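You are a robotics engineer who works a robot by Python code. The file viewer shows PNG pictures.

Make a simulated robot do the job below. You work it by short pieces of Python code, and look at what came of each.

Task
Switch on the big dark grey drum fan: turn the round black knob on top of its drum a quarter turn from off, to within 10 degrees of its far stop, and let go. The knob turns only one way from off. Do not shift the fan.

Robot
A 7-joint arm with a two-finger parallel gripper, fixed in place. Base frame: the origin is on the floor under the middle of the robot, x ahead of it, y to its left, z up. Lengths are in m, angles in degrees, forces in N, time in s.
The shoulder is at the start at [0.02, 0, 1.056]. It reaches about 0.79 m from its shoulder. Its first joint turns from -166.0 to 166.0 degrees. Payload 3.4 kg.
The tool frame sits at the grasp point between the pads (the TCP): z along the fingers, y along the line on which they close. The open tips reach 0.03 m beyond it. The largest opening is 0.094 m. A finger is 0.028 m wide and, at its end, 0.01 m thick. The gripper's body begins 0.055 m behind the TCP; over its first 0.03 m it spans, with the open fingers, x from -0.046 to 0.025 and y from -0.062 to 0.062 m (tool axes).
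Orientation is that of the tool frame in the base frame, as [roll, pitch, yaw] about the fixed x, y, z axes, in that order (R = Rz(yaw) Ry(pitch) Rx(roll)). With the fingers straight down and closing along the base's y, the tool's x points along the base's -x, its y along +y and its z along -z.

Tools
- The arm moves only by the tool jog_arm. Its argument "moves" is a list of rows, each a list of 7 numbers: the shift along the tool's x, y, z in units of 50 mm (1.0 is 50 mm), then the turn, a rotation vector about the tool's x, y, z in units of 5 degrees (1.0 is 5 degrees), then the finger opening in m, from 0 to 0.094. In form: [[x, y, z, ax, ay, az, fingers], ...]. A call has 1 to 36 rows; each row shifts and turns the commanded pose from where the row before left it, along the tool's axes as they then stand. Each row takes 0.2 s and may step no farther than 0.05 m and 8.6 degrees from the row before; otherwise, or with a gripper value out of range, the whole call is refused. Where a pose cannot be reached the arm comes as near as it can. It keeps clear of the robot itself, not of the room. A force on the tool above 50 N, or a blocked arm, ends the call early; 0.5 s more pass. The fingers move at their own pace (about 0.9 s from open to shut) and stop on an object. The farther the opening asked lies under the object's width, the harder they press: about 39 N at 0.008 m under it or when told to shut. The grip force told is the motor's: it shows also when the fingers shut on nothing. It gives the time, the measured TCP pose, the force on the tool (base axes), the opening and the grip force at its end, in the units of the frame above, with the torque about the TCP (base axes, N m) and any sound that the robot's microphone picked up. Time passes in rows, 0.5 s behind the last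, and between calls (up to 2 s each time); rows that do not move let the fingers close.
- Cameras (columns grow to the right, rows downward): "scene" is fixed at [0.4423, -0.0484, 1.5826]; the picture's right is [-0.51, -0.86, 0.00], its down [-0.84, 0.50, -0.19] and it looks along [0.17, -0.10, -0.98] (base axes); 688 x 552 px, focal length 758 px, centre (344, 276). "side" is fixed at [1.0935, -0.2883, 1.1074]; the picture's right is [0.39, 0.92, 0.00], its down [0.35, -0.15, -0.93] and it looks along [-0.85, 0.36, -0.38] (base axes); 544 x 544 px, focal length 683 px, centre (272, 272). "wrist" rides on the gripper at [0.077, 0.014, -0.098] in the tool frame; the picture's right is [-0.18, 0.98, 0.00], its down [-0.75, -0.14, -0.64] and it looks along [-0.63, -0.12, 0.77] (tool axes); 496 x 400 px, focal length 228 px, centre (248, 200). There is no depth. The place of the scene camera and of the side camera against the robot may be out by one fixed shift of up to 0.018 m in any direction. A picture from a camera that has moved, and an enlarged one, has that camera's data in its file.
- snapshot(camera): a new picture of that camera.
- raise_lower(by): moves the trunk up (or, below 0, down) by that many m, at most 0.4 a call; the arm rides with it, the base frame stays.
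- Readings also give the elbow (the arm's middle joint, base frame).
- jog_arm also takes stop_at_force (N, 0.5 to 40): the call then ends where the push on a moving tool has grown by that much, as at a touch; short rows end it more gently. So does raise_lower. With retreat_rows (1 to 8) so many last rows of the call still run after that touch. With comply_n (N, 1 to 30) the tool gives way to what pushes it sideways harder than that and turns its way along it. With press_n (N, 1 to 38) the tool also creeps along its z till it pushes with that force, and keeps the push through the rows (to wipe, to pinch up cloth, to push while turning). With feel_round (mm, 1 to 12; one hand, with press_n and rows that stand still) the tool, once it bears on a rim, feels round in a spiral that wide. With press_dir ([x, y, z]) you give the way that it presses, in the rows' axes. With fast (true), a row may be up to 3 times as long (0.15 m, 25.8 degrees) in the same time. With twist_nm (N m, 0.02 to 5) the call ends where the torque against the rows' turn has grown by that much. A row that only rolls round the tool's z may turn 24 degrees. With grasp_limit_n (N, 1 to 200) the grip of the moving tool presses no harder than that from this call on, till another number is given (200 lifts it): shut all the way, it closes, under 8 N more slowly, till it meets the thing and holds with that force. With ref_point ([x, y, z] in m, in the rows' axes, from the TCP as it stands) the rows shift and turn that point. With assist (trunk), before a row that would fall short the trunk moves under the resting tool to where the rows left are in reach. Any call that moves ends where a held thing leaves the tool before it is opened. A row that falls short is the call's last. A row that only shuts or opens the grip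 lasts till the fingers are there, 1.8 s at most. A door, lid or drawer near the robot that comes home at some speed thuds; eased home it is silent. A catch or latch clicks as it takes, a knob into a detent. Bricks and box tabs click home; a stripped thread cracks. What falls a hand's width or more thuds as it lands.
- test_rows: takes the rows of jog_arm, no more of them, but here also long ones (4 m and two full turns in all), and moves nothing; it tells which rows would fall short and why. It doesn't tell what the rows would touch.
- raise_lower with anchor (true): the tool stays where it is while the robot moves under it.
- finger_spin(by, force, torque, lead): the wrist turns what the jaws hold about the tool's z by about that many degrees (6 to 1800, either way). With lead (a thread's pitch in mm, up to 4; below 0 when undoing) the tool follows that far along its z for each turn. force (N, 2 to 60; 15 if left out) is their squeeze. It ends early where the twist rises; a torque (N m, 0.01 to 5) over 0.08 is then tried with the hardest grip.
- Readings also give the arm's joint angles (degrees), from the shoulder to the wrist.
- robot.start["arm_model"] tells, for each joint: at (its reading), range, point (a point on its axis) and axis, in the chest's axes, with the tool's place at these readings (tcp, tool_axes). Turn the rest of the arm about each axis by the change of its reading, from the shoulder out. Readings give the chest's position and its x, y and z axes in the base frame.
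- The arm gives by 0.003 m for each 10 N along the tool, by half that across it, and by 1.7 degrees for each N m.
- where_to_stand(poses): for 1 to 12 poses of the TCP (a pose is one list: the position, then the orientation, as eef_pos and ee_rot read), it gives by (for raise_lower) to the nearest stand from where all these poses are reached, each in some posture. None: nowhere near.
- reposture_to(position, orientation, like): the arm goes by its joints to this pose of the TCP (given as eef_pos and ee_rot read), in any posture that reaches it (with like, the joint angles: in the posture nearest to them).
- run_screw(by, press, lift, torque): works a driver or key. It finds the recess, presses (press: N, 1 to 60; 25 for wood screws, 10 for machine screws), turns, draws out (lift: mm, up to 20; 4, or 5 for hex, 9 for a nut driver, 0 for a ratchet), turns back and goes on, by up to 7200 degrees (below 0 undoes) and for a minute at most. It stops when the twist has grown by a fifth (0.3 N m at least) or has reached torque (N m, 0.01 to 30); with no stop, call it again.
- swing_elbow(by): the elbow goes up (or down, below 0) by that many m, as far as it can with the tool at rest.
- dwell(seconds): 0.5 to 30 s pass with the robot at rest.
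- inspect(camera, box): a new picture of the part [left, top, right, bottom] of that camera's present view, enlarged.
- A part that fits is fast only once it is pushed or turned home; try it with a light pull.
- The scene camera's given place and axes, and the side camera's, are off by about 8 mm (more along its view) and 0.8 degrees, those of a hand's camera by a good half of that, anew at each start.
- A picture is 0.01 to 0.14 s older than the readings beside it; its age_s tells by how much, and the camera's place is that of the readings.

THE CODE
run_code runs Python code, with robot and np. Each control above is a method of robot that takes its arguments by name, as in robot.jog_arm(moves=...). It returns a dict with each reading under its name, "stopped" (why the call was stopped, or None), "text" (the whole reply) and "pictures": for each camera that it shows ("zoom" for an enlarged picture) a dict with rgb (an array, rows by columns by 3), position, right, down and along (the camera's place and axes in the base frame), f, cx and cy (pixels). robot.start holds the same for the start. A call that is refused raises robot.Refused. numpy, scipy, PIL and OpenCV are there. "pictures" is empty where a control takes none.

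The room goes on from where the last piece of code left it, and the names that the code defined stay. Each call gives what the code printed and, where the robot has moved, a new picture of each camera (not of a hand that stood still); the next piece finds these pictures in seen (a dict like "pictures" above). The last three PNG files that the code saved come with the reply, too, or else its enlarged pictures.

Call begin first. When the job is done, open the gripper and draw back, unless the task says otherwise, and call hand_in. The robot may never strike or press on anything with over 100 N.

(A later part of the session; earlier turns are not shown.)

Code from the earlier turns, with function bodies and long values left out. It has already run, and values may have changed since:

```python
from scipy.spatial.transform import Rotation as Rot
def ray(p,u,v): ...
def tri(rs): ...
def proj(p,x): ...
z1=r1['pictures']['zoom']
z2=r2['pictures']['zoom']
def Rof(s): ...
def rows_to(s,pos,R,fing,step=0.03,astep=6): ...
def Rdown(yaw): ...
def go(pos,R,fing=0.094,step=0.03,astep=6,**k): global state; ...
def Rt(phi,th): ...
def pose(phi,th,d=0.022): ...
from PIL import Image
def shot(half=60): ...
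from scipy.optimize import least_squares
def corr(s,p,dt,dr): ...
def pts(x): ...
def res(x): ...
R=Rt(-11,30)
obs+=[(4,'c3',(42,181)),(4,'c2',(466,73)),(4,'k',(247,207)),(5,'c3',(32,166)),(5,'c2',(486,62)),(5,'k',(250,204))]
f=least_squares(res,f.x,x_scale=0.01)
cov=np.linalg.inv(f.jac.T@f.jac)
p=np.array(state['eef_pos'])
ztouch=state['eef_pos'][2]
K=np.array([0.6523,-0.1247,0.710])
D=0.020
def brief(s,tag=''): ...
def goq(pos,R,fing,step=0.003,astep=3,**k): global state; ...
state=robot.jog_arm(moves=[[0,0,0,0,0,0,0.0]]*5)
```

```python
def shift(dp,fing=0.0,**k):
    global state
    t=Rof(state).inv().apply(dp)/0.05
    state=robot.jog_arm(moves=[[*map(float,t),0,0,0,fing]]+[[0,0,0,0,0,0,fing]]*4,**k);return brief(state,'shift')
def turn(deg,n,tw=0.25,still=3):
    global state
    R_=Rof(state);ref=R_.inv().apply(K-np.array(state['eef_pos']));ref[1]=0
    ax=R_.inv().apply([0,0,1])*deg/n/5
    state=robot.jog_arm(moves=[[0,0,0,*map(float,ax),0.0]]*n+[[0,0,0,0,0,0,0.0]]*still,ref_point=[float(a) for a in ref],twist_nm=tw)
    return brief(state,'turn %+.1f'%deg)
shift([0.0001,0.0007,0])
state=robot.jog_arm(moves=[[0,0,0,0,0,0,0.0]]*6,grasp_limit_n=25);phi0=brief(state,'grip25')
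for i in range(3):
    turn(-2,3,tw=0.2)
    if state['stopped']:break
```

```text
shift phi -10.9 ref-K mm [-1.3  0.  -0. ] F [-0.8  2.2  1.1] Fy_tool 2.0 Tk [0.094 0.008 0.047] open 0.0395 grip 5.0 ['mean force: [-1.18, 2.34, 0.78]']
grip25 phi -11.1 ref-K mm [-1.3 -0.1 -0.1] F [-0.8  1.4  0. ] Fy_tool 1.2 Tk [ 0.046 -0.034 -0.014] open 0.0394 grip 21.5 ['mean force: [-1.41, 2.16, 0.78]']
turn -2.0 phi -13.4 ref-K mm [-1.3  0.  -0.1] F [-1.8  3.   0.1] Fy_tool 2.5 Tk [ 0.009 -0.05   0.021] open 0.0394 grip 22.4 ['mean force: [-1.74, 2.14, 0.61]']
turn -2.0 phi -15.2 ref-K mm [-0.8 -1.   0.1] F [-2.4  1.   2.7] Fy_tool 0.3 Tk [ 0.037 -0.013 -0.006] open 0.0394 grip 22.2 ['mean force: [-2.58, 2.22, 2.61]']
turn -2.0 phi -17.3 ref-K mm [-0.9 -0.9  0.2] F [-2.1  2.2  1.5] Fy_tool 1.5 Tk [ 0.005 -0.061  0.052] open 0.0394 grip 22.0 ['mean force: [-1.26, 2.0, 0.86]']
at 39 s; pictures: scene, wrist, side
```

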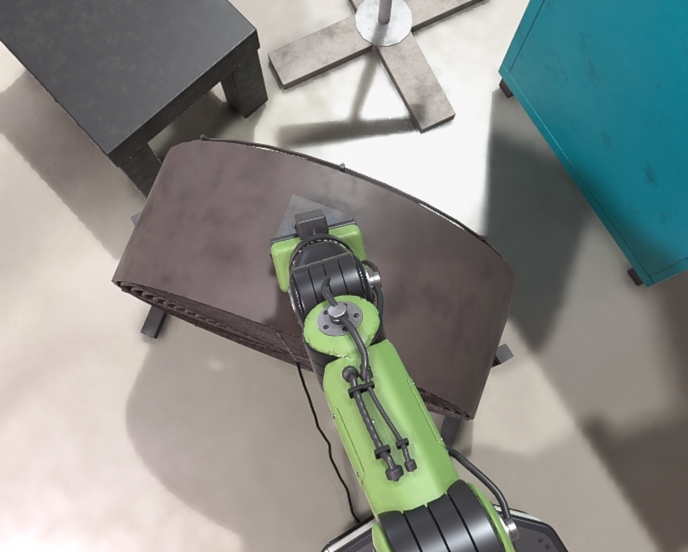

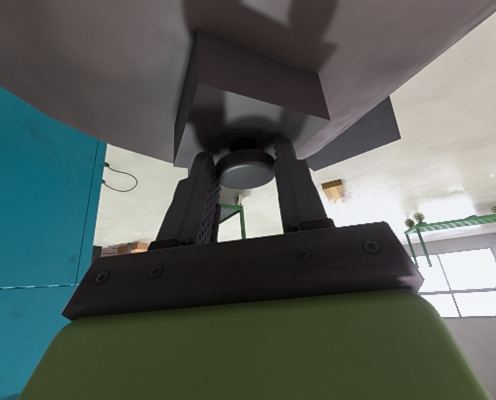

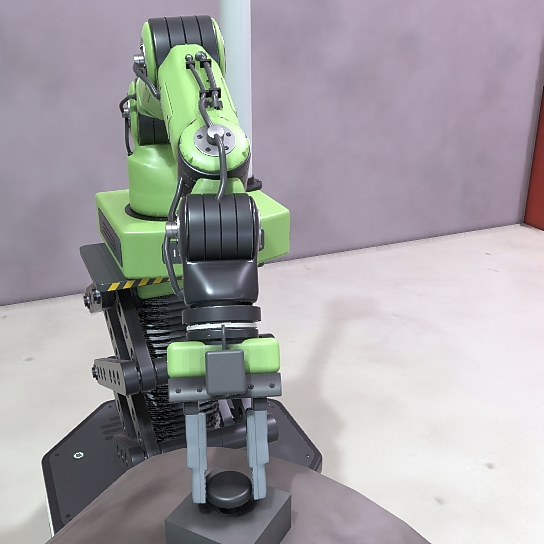

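```python
for i in range(5):
    ph=turn(-4,4,tw=0.22)
    if state['stopped'] or np.linalg.norm(state['contact_force'])>8:break
print(state['joint angles'],ph-phi0)
```

```text
turn -4.0 phi -21.3 ref-K mm [-1.   0.4  0.9] F [-1.6  2.6  1.1] Fy_tool 1.8 Tk [ 0.017 -0.048  0.03 ] open 0.0394 grip 22.1 ['mean force: [-1.61, 2.08, 0.64]']
turn -4.0 phi -25.1 ref-K mm [ 0.6  0.2 -0. ] F [-2.2  1.5  0.3] Fy_tool 0.4 Tk [ 0.035 -0.066  0.067] open 0.0394 grip 22.0 ['mean force: [-1.62, 2.01, 0.32]']
turn -4.0 phi -29.3 ref-K mm [0.2 0.7 0.5] F [-2.7  2.1  1.3] Fy_tool 0.5 Tk [ 0.02  -0.047 -0.033] open 0.0394 grip 22.5 ['mean force: [-1.78, 1.64, 0.86]']
turn -4.0 phi -33.4 ref-K mm [0.6 0.2 0.8] F [-0.6  1.8  1. ] Fy_tool 1.2 Tk [-0.007  0.057  0.049] open 0.0394 grip 22.5 ['mean force: [-1.45, 2.3, 0.66]']
turn -4.0 phi -37.6 ref-K mm [-0.2  1.4 -1. ] F [-2.3  2.2  0.3] Fy_tool 0.3 Tk [-0.004 -0.015  0.039] open 0.0394 grip 22.2 ['mean force: [-2.19, 2.31, 0.74]']
[4.0, 68.4, 2.2, 53.9, 21.2, 29.9, 18.6] -26.449245281555413
at 47 s; pictures: scene, wrist, side
```

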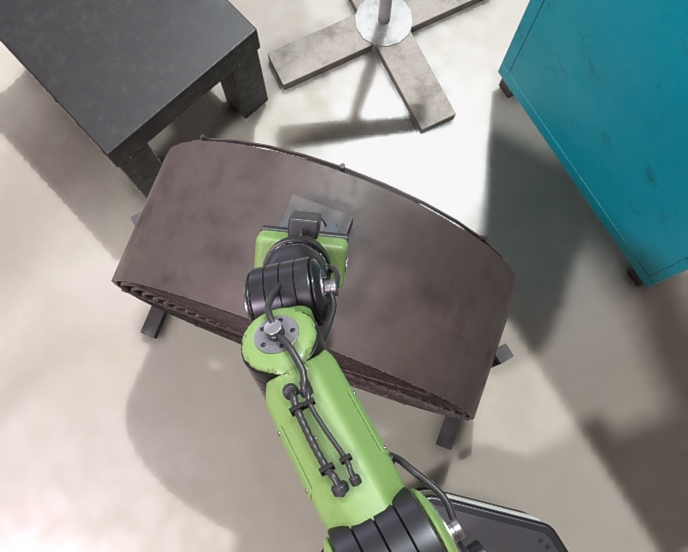

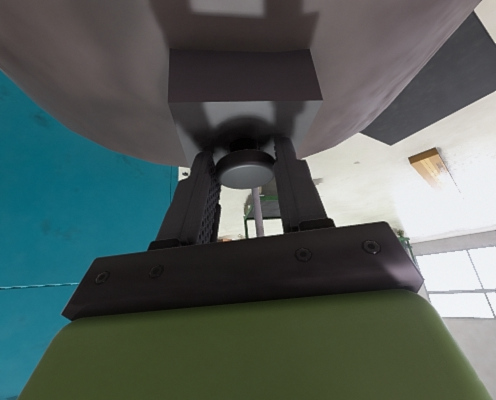

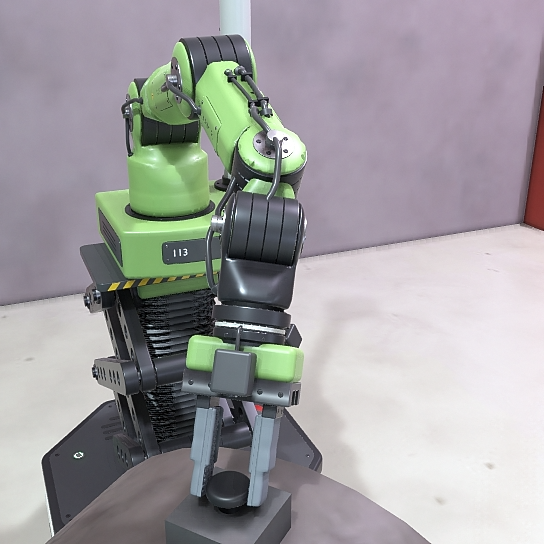

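```python
def arc_rows(deg,n,fing):
    R_=Rof(state);ref=R_.inv().apply(K-np.array(state['eef_pos']));ref[1]=0
    rv=R_.inv().apply([0,0,1])*np.radians(deg/n)
    t=ref-Rot.from_rotvec(rv).apply(ref)
    return [[*map(float,t/0.05),*map(float,np.degrees(rv)/5),fing]]*n
print(robot.test_rows(moves=arc_rows(-24,12,0.0))['text'])
print(robot.test_rows(moves=arc_rows(72,36,0.0))['text'])
```

```text
every row is in reach
every row is in reach
at 47 s; pictures: scene, wrist, side
```

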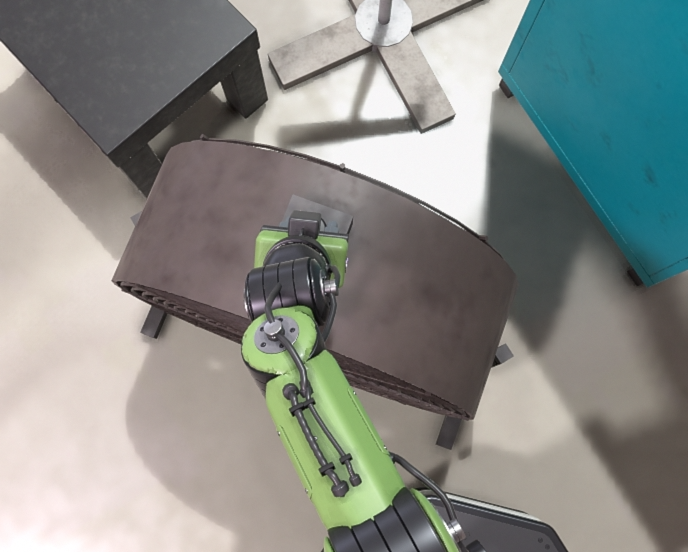

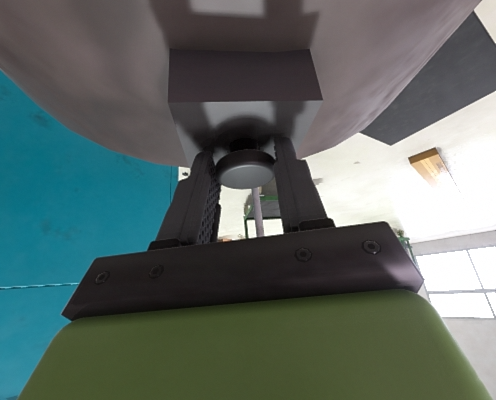

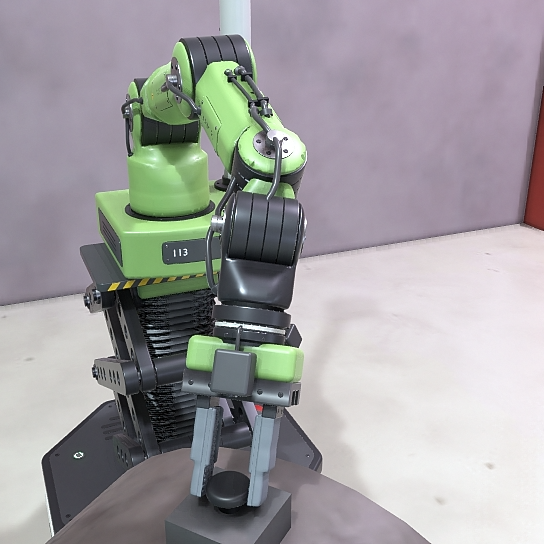

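```python
for i in range(2):
    ph=turn(-4,4,tw=0.22)
    if state['stopped']:break
stroke1=phi0-ph;print('stroke1',stroke1)
state=robot.jog_arm(moves=[[0,0,0,0,0,0,0.056]]*5);brief(state,'open')
state=robot.jog_arm(moves=arc_rows(66,24,0.056)+[[0,0,0,0,0,0,0.056]]*3,stop_at_force=4);brief(state,'back')
if not state['stopped']:
    state=robot.jog_arm(moves=[[0,0,0,0,0,0,0.0]]*6,grasp_limit_n=5);brief(state,'grip5')
    state=robot.jog_arm(moves=[[0,0,0,0,0,0,0.0]]*5);brief(state,'hold')
shot(70);robot.inspect(camera='side',box=[160,404,300,544]);
```

```text
turn -4.0 phi -41.2 ref-K mm [-0.5  0.9  0.1] F [-0.8  2.7  0.7] Fy_tool 1.5 Tk [-0.002  0.132 -0.006] open 0.0394 grip 22.2 ['mean force: [-0.26, 2.55, 0.6]']
turn -4.0 phi -45.2 ref-K mm [-0.1  0.1 -0.4] F [1.3 3.2 0. ] Fy_tool 3.2 Tk [-0.004  0.012  0.027] open 0.0394 grip 22.1 ['mean force: [1.99, 2.42, -0.22]']
stroke1 34.04939620253974
open phi -45.2 ref-K mm [-0.4  1.7 -0.4] F [-0.5  0.2  0. ] Fy_tool -0.2 Tk [-0.023 -0.018 -0.017] open 0.0559 grip 0.1 ['mean force: [0.56, 0.7, -0.06]']
back phi 20.5 ref-K mm [-0.9 -3.   1. ] F [-0.1 -0.3  0.4] Fy_tool -0.2 Tk [0.043 0.002 0.042] open 0.0559 grip 0.0 ['mean force: [-0.14, -0.24, -0.01]']
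grip5 phi 20.7 ref-K mm [ 0.3 -0.1 -0.9] F [-0.6  2.7 -0.2] Fy_tool 2.7 Tk [0.036 0.048 0.033] open 0.0401 grip 4.0 ['mean force: [-0.26, 1.0, 0.07]']
hold phi 20.7 ref-K mm [ 0.3 -0.1 -0.9] F [-0.9  2.8  0.9] Fy_tool 2.9 Tk [0.021 0.034 0.001] open 0.0401 grip 3.8 ['mean force: [-0.95, 2.84, 0.24]']
at 63 s; pictures: scene, wrist, side, 098_zoom.png, 099_zoom.png
```

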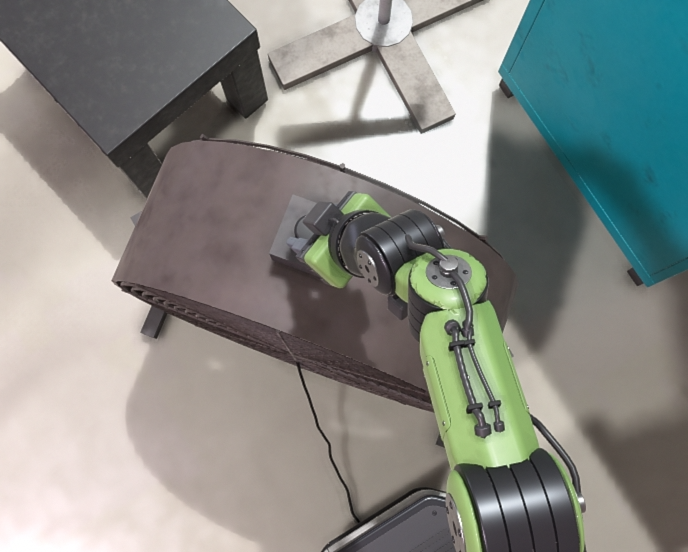

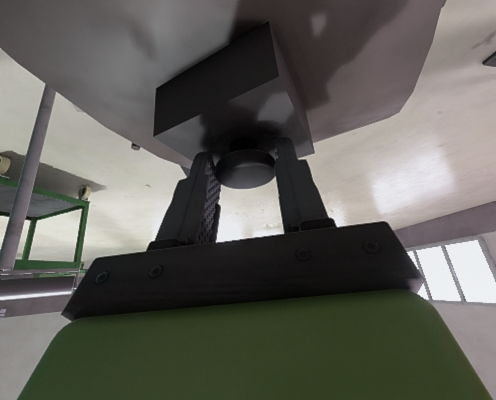

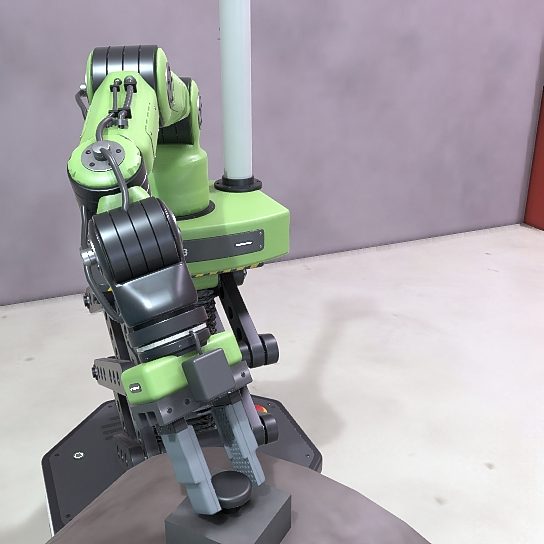

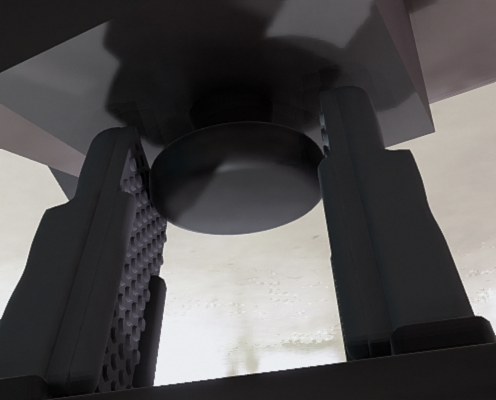

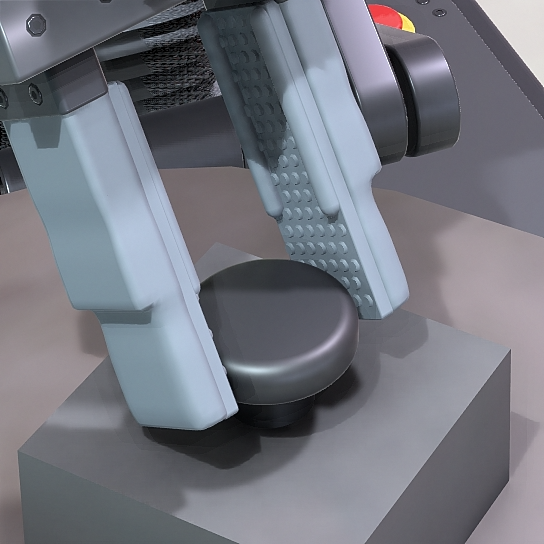

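```python
shift(Rof(state).apply([0,0.0008,0])+[0,0,0.0004])
state=robot.jog_arm(moves=[[0,0,0,0,0,0,0.0]]*6,grasp_limit_n=25);phi1=brief(state,'grip25')
for i in range(9):
    ph=turn(-5,5,tw=0.22);print('   total %.1f'%(stroke1+phi1-ph))
    if state['stopped'] or np.linalg.norm(state['contact_force'])>8:break
```

```text
shift phi 20.7 ref-K mm [ 0.2 -0.2 -0.9] F [1.3 0.8 0.3] Fy_tool 0.3 Tk [0.036 0.014 0.027] open 0.0401 grip 3.6 ['mean force: [1.66, 1.49, 0.09]']
grip25 phi 20.7 ref-K mm [ 0.2 -0.2 -0.9] F [ 0.9  0.9 -0.2] Fy_tool 0.5 Tk [-0.004 -0.007 -0.035] open 0.0396 grip 22.6 ['mean force: [1.14, 1.1, -0.12]']
turn -5.0 phi 15.9 ref-K mm [ 1.3 -1.8  0.9] F [1.8 1.6 0.4] Fy_tool 1.0 Tk [-0.051  0.006  0.005] open 0.0396 grip 21.7 ['mean force: [1.89, 1.42, 0.1]']
   total 38.8
turn -5.0 phi 10.7 ref-K mm [-0.3 -1.4  0.2] F [-0.6  3.  -0.1] Fy_tool 3.1 Tk [-0.132 -0.072  0.057] open 0.0396 grip 22.4 ['mean force: [-0.79, 3.49, 0.0]']
   total 44.0
turn -5.0 phi 6.0 ref-K mm [-1.1  0.1 -0.1] F [ 1.9  2.1 -0.1] Fy_tool 1.9 Tk [-0.076  0.071  0.018] open 0.0396 grip 22.1 ['mean force: [1.86, 1.86, 0.19]']
   total 48.7
turn -5.0 phi 0.8 ref-K mm [-1.1 -0.4  0.9] F [ 2.1  1.6 -0.3] Fy_tool 1.6 Tk [0.001 0.055 0.023] open 0.0396 grip 21.8 ['mean force: [2.65, 2.06, 0.01]']
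   total 53.9
turn -5.0 phi -4.1 ref-K mm [-1.1 -0.7 -0.9] F [0.1 3.6 0.3] Fy_tool 3.6 Tk [-0.079  0.005  0.07 ] open 0.0396 grip 22.0 ['mean force: [0.65, 3.43, 0.1]']
   total 58.8
turn -5.0 phi -9.3 ref-K mm [-0.5  0.3 -0.8] F [1.  3.8 0.3] Fy_tool 3.9 Tk [-0.072  0.05   0.018] open 0.0396 grip 22.0 ['mean force: [-0.17, 3.49, 0.14]']
   total 64.0
turn -5.0 phi -14.3 ref-K mm [-0.1 -0.   0.4] F [1.  3.9 0.1] Fy_tool 4.0 Tk [-0.079  0.109  0.039] open 0.0396 grip 22.3 ['mean force: [0.74, 3.77, -0.16]']
   total 69.0
turn -5.0 phi -19.4 ref-K mm [-0.7  0.7 -0.8] F [ 0.   3.5 -0.3] Fy_tool 3.3 Tk [-0.099  0.017  0.004] open 0.0396 grip 21.8 ['mean force: [0.55, 3.67, -0.02]']
   total 74.1
turn -5.0 phi -24.0 ref-K mm [-0.5  1.3  0.2] F [ 1.   5.5 -0.1] Fy_tool 5.4 Tk [-0.116 -0.014  0.021] open 0.0396 grip 21.9 ['mean force: [0.95, 4.29, 0.15]']
   total 78.7
at 82 s; pictures: scene, wrist, side
```

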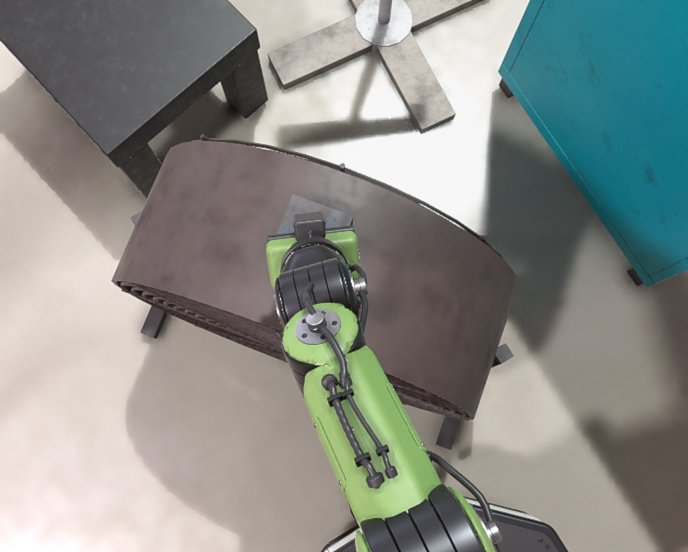

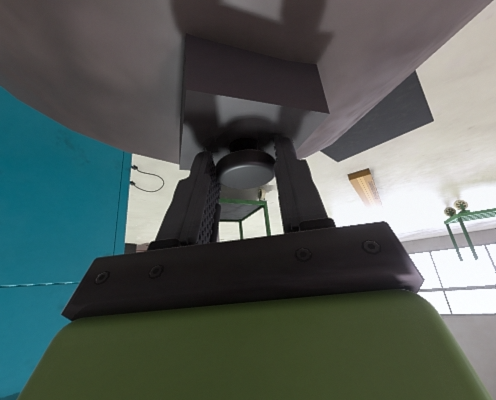

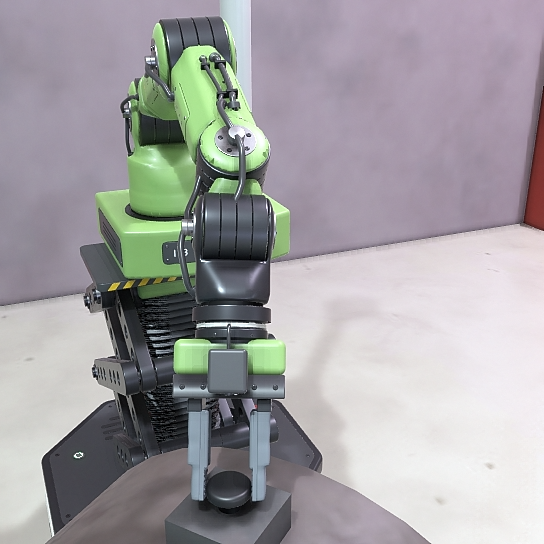

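```python
shift([0.0001,0.0005,0])
def tz(s):
    F=np.array(s['contact_force']);T=np.array(s['ft_torque']);return (T+np.cross(np.array(s['eef_pos'])-K,F))[2]
for i in range(10):
    ph=turn(-2,3,tw=0.2);print('   total %.1f'%(stroke1+phi1-ph))
    if state['stopped'] or np.linalg.norm(state['contact_force'])>8 or tz(state)>0.18:break
```

```text
shift phi -24.1 ref-K mm [-0.5  1.3  0.2] F [-0.1  4.8 -0.2] Fy_tool 4.3 Tk [-0.075 -0.024  0.004] open 0.0396 grip 21.5 ['mean force: [0.23, 3.55, 0.15]']
turn -2.0 phi -26.1 ref-K mm [-0.5  1.4  0.2] F [ 2.3  2.8 -0.4] Fy_tool 3.5 Tk [-0.071  0.046  0.08 ] open 0.0396 grip 22.6 ['mean force: [2.2, 2.69, -0.16]']
   total 80.8
turn -2.0 phi -28.2 ref-K mm [-0.6 -0.6 -0.4] F [-1.   3.7 -0.8] Fy_tool 2.8 Tk [0.004 0.006 0.029] open 0.0396 grip 21.7 ['mean force: [0.31, 3.39, 0.0]']
   total 82.9
turn -2.0 phi -30.0 ref-K mm [-0.5 -0.5 -0.4] F [-0.3  3.1  0.4] Fy_tool 2.5 Tk [0.01  0.049 0.053] open 0.0396 grip 21.9 ['mean force: [0.72, 3.63, 0.31]']
   total 84.7
turn -2.0 phi -32.2 ref-K mm [-0.5  1.6  0.1] F [0.  3.6 1.3] Fy_tool 3.0 Tk [ 0.277 -0.088  0.037] open 0.0396 grip 22.0 ['mean force: [-0.06, 3.02, 0.48]']
   total 86.9
turn -2.0 phi -33.9 ref-K mm [-0.4  1.7  0.1] F [ 0.9  3.9 -0.1] Fy_tool 3.7 Tk [-0.038  0.035  0.029] open 0.0396 grip 22.2 ['mean force: [1.2, 4.31, 0.06]']
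   total 88.6
turn -2.0 phi -35.0 ref-K mm [-0.4  1.8  0.1] F [0.7 1.2 0.5] Fy_tool 1.4 Tk [-0.007  0.036  0.024] open 0.0396 grip 21.8 ['stopped in row 4: the torque grew by the amount asked; the commanded pose is now the measured one']
   total 89.7
at 95 s; pictures: scene, wrist, side
```

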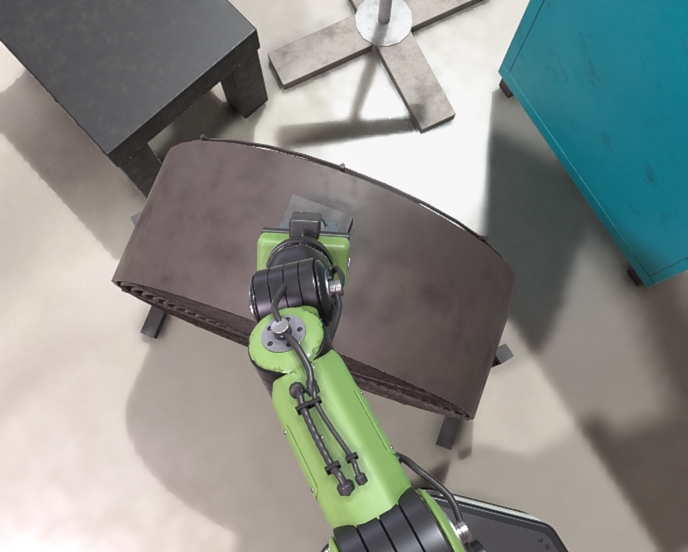

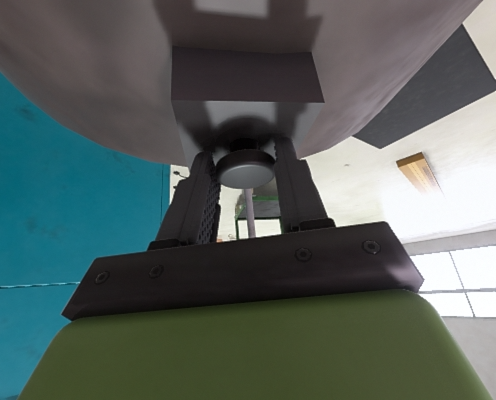

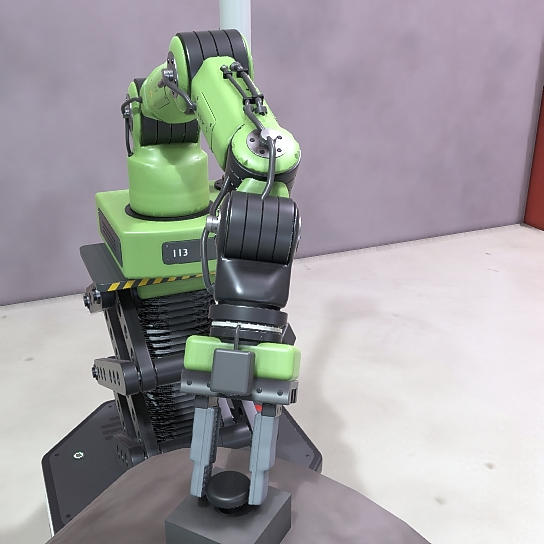

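```python
ph=turn(-2.4,6,tw=0.2);print('   total %.1f'%(stroke1+phi1-ph))
```

```text
turn -2.4 phi -34.9 ref-K mm [-0.3  1.8  0.1] F [ 2.9 -0.4  2.3] Fy_tool 1.3 Tk [0.054 0.    0.011] open 0.0396 grip 21.7 ['stopped in row 3: the torque grew by the amount asked; the commanded pose is now the measured one']
   total 89.6
at 98 s; pictures: scene, wrist, side
```

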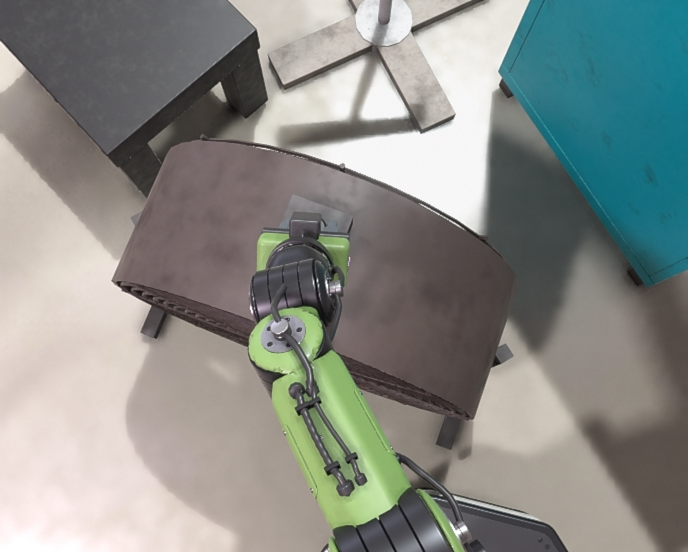

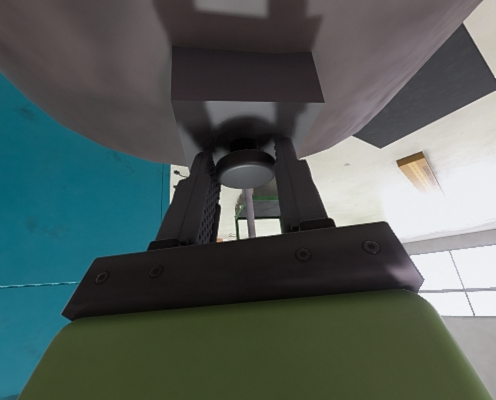

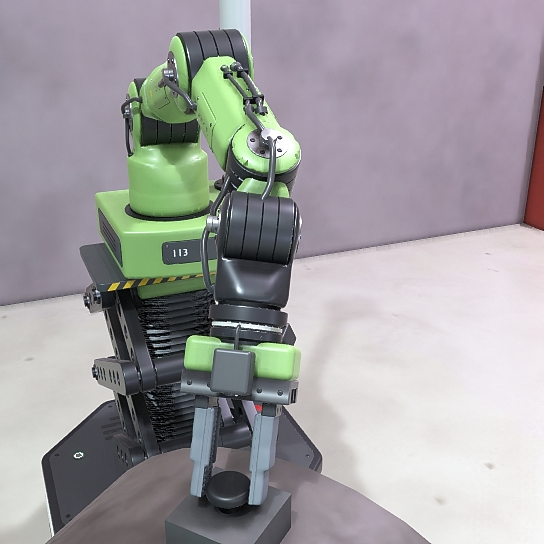

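```python
state=robot.jog_arm(moves=[[0,0,0,0,0,0,0.07]]*6);brief(state,'open')
Rn=Rof(state);p=np.array(state['eef_pos'])
go(p-Rn.apply([0,0,0.03])+[0,0,0.05],Rn,fing=0.07,step=0.012)
go([0.55,-0.09,0.88],Rt(-12,25),fing=0.094,step=0.02,astep=3)
state=robot.raise_lower(by=0.13);print(state['text'])
go([0.346,0.12,0.963],Rdown(0),fing=0.094,step=0.025,astep=3)
e1=robot.inspect(camera='scene',box=[255,180,370,295])
e2=robot.inspect(camera='side',box=[160,434,300,544])
e3=robot.inspect(camera='wrist',box=[110,60,300,220])
import cv2
def g(a):return cv2.cvtColor(np.ascontiguousarray(a).astype(np.uint8),cv2.COLOR_RGB2GRAY).astype(np.float32)
print('shift px (zoomed)',cv2.phaseCorrelate(g(z1['rgb']),g(e1['pictures']['zoom']['rgb'])),cv2.phaseCorrelate(g(z2['rgb']),g(e2['pictures']['zoom']['rgb'])))
```

```text
open phi -34.9 ref-K mm [ 0.6  0.9 -0.4] F [ 0.2 -0.3  0. ] Fy_tool -0.1 Tk [ 0.015 -0.017  0.001] open 0.0694 grip 0.0 ['mean force: [0.46, -0.21, 0.54]']
clock: 105.1
eef_pos: [0.6323, -0.1116, 0.8046]
ee_rot: [-180.0, 30.4, 145.1]
contact_force: [-0.4, -1.4, -0.1]
ft_torque: [0.04, -0.02, -0.01]
opening: 0.0694
grasp_force: 0.0
joint angles: [3.7, 56.9, 1.9, 61.6, 20.7, 33.1, 16.2]
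elbow: [0.3072, -0.0158, 1.0732]
joints allow a turn about the tool's z of: [240.0, -300.0]
trunk travel left (down, up): [-0.047, 0.339]
chest position: [0.0011, -0.0008, 0.9263]
chest axes: [[1.0, 0.0, -0.0021], [0.0, 1.0, -0.0005], [0.0021, 0.0005, 1.0]]
clock: 107.5
eef_pos: [0.5496, -0.0881, 0.8799]
ee_rot: [-179.5, 25.0, 168.1]
contact_force: [0.1, 0.4, 0.9]
ft_torque: [0.0, 0.0, 0.03]
opening: 0.0936
grasp_force: 0.1
joint angles: [11.1, 34.8, 5.1, 86.8, 6.2, 33.3, -0.1]
elbow: [0.2297, -0.038, 1.1693]
joints allow a turn about the tool's z of: [210.0, -210.0]
trunk travel left (down, up): [-0.047, 0.339]
chest position: [0.0008, -0.0007, 0.9263]
chest axes: [[1.0, 0.0, -0.0018], [0.0, 1.0, -0.0006], [0.0018, 0.0006, 1.0]]
clock: 110.0
eef_pos: [0.5497, -0.0885, 1.011]
ee_rot: [-179.5, 24.9, 168.0]
contact_force: [-0.5, 0.0, -0.7]
ft_torque: [0.02, 0.01, 0.03]
opening: 0.0936
grasp_force: 0.0
joint angles: [12.0, 34.9, 6.8, 86.7, 7.6, 33.4, -0.8]
elbow: [0.2305, -0.0405, 1.3002]
trunk travel left (down, up): [-0.177, 0.209]
chest position: [0.0022, -0.0005, 1.0557]
chest axes: [[1.0, 0.0, -0.0018], [0.0, 1.0, -0.0005], [0.0018, 0.0005, 1.0]]
clock: 113.1
eef_pos: [0.3437, 0.1215, 0.9636]
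ee_rot: [179.8, 0.1, -179.8]
contact_force: [-0.2, -1.6, 0.0]
ft_torque: [0.0, -0.02, 0.0]
opening: 0.0936
grasp_force: 0.2
joint angles: [-6.3, 22.6, 20.1, 117.8, 9.7, 40.2, 18.4]
elbow: [0.1687, 0.0292, 1.3424]
joints allow a turn about the tool's z of: [150.0, -190.0]
trunk travel left (down, up): [-0.177, 0.209]
chest position: [-0.0004, 0.0006, 1.0551]
chest axes: [[1.0, 0.0, -0.001], [0.0, 1.0, -0.0014], [0.001, 0.0014, 1.0]]
shift px (zoomed) ((0.06929318965842413, -0.023190402634327256), 0.9770751211378309) ((-0.04866941219080445, -0.016348372564266356), 0.9799444782145229)
at 115 s; pictures: scene, wrist, side, 128_zoom.png, 129_zoom.png, 130_zoom.png
```

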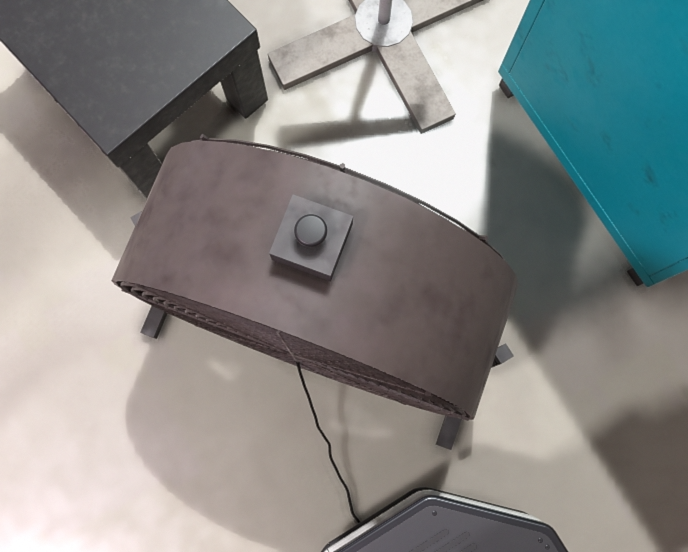

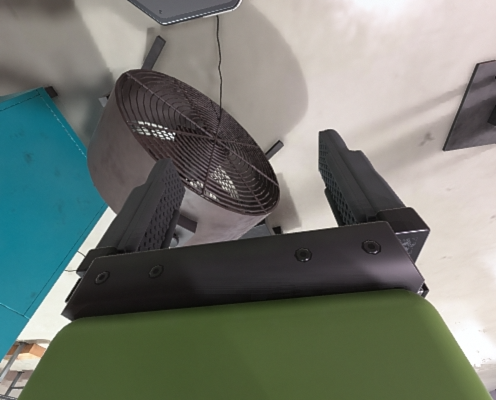

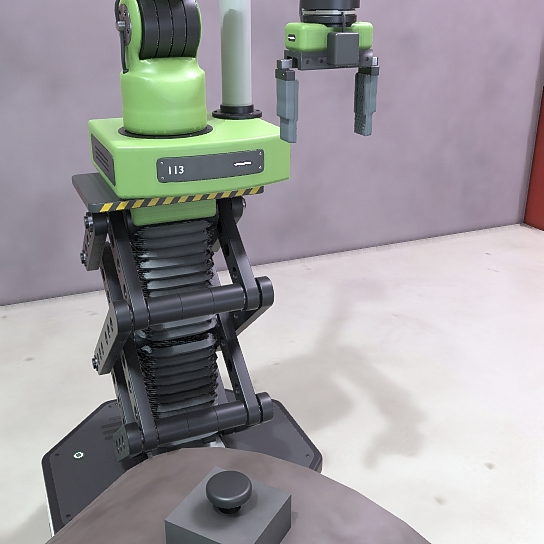

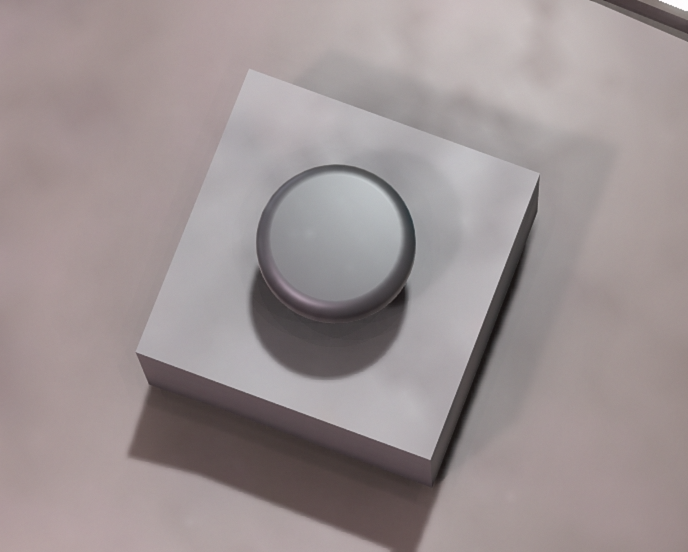

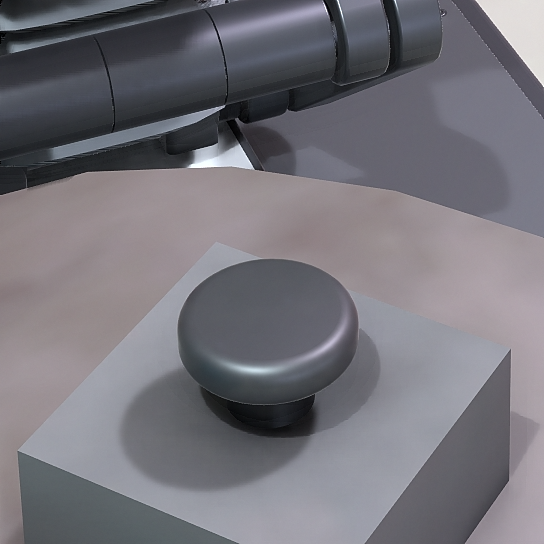

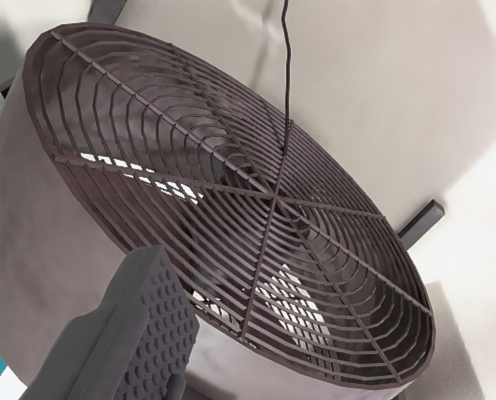

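```python
ims=[]
for t in (5,0.7,1.1,0.6):
    d=robot.dwell(seconds=t)
    ims.append(robot.inspect(camera='wrist',box=[110,60,300,220])['pictures']['zoom']['rgb'])
print(d['text'])
Image.fromarray(np.vstack([np.hstack(ims[:2]),np.hstack(ims[2:])]).astype(np.uint8)).save('blades.png')
```

```text
clock: 127.3
eef_pos: [0.344, 0.121, 0.9636]
ee_rot: [179.7, 0.0, -179.8]
contact_force: [0.1, -0.1, 0.7]
mean force: [-0.35, 0.07, 0.38]
ft_torque: [0.01, 0.01, 0.03]
opening: 0.0936
grasp_force: 0.1
joint angles: [-6.1, 22.6, 20.1, 117.8, 9.6, 40.2, 18.3]
elbow: [0.1687, 0.0292, 1.3424]
trunk travel left (down, up): [-0.177, 0.209]
chest position: [-0.0002, 0.0003, 1.0551]
chest axes: [[1.0, 0.0, -0.0012], [0.0, 1.0, -0.0011], [0.0012, 0.0011, 1.0]]
at 128 s; pictures: scene, wrist, side, blades.png
```

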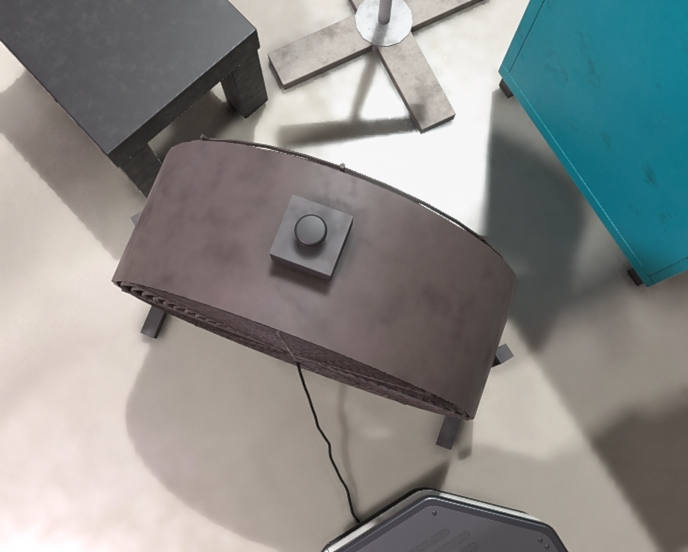

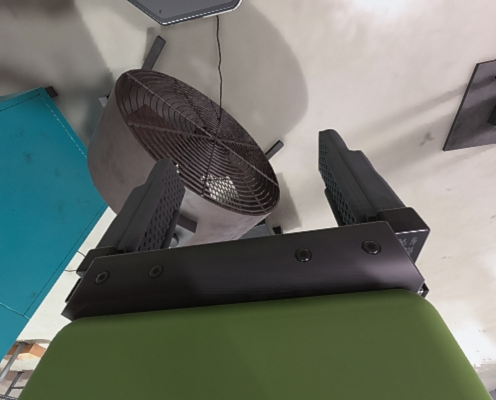

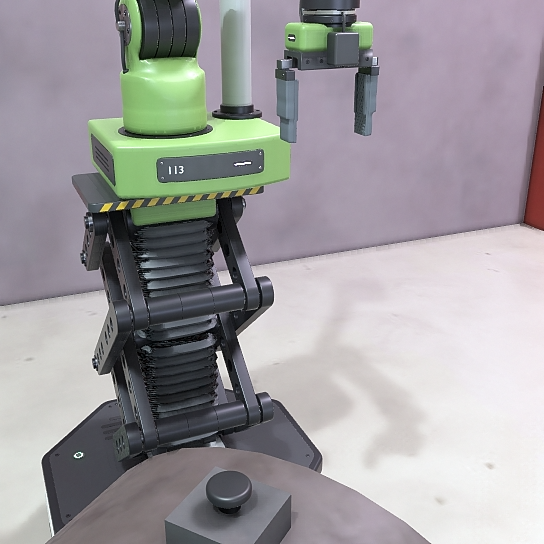

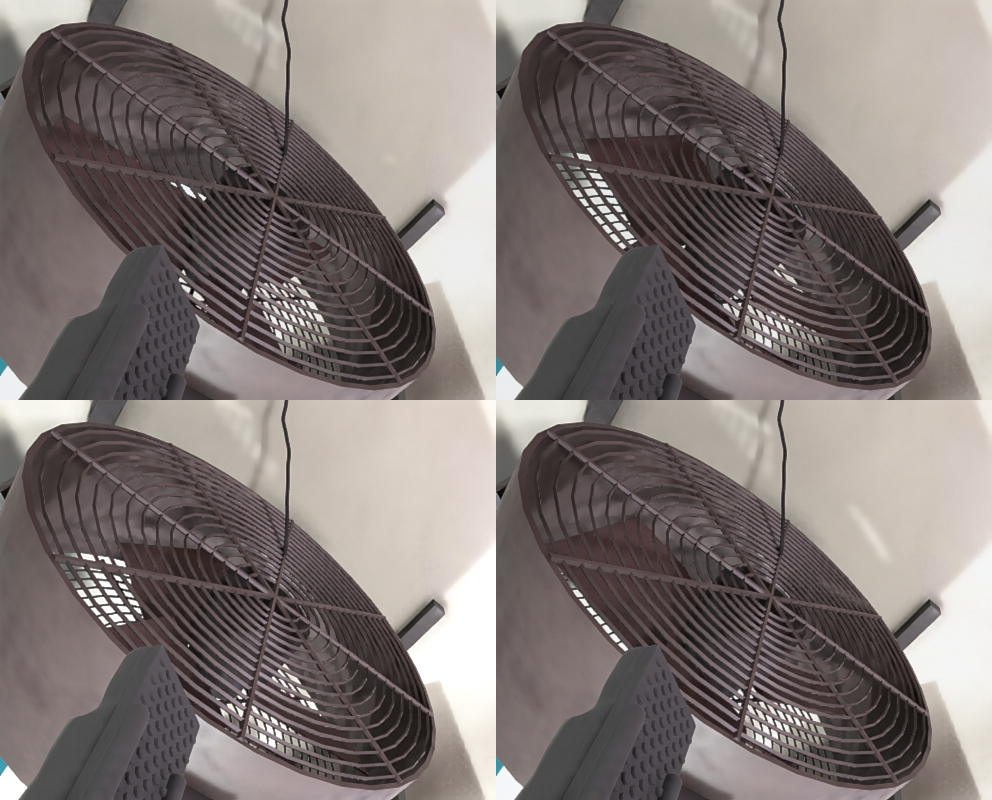

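Request:
hand_in()

```text
Handed in.
```

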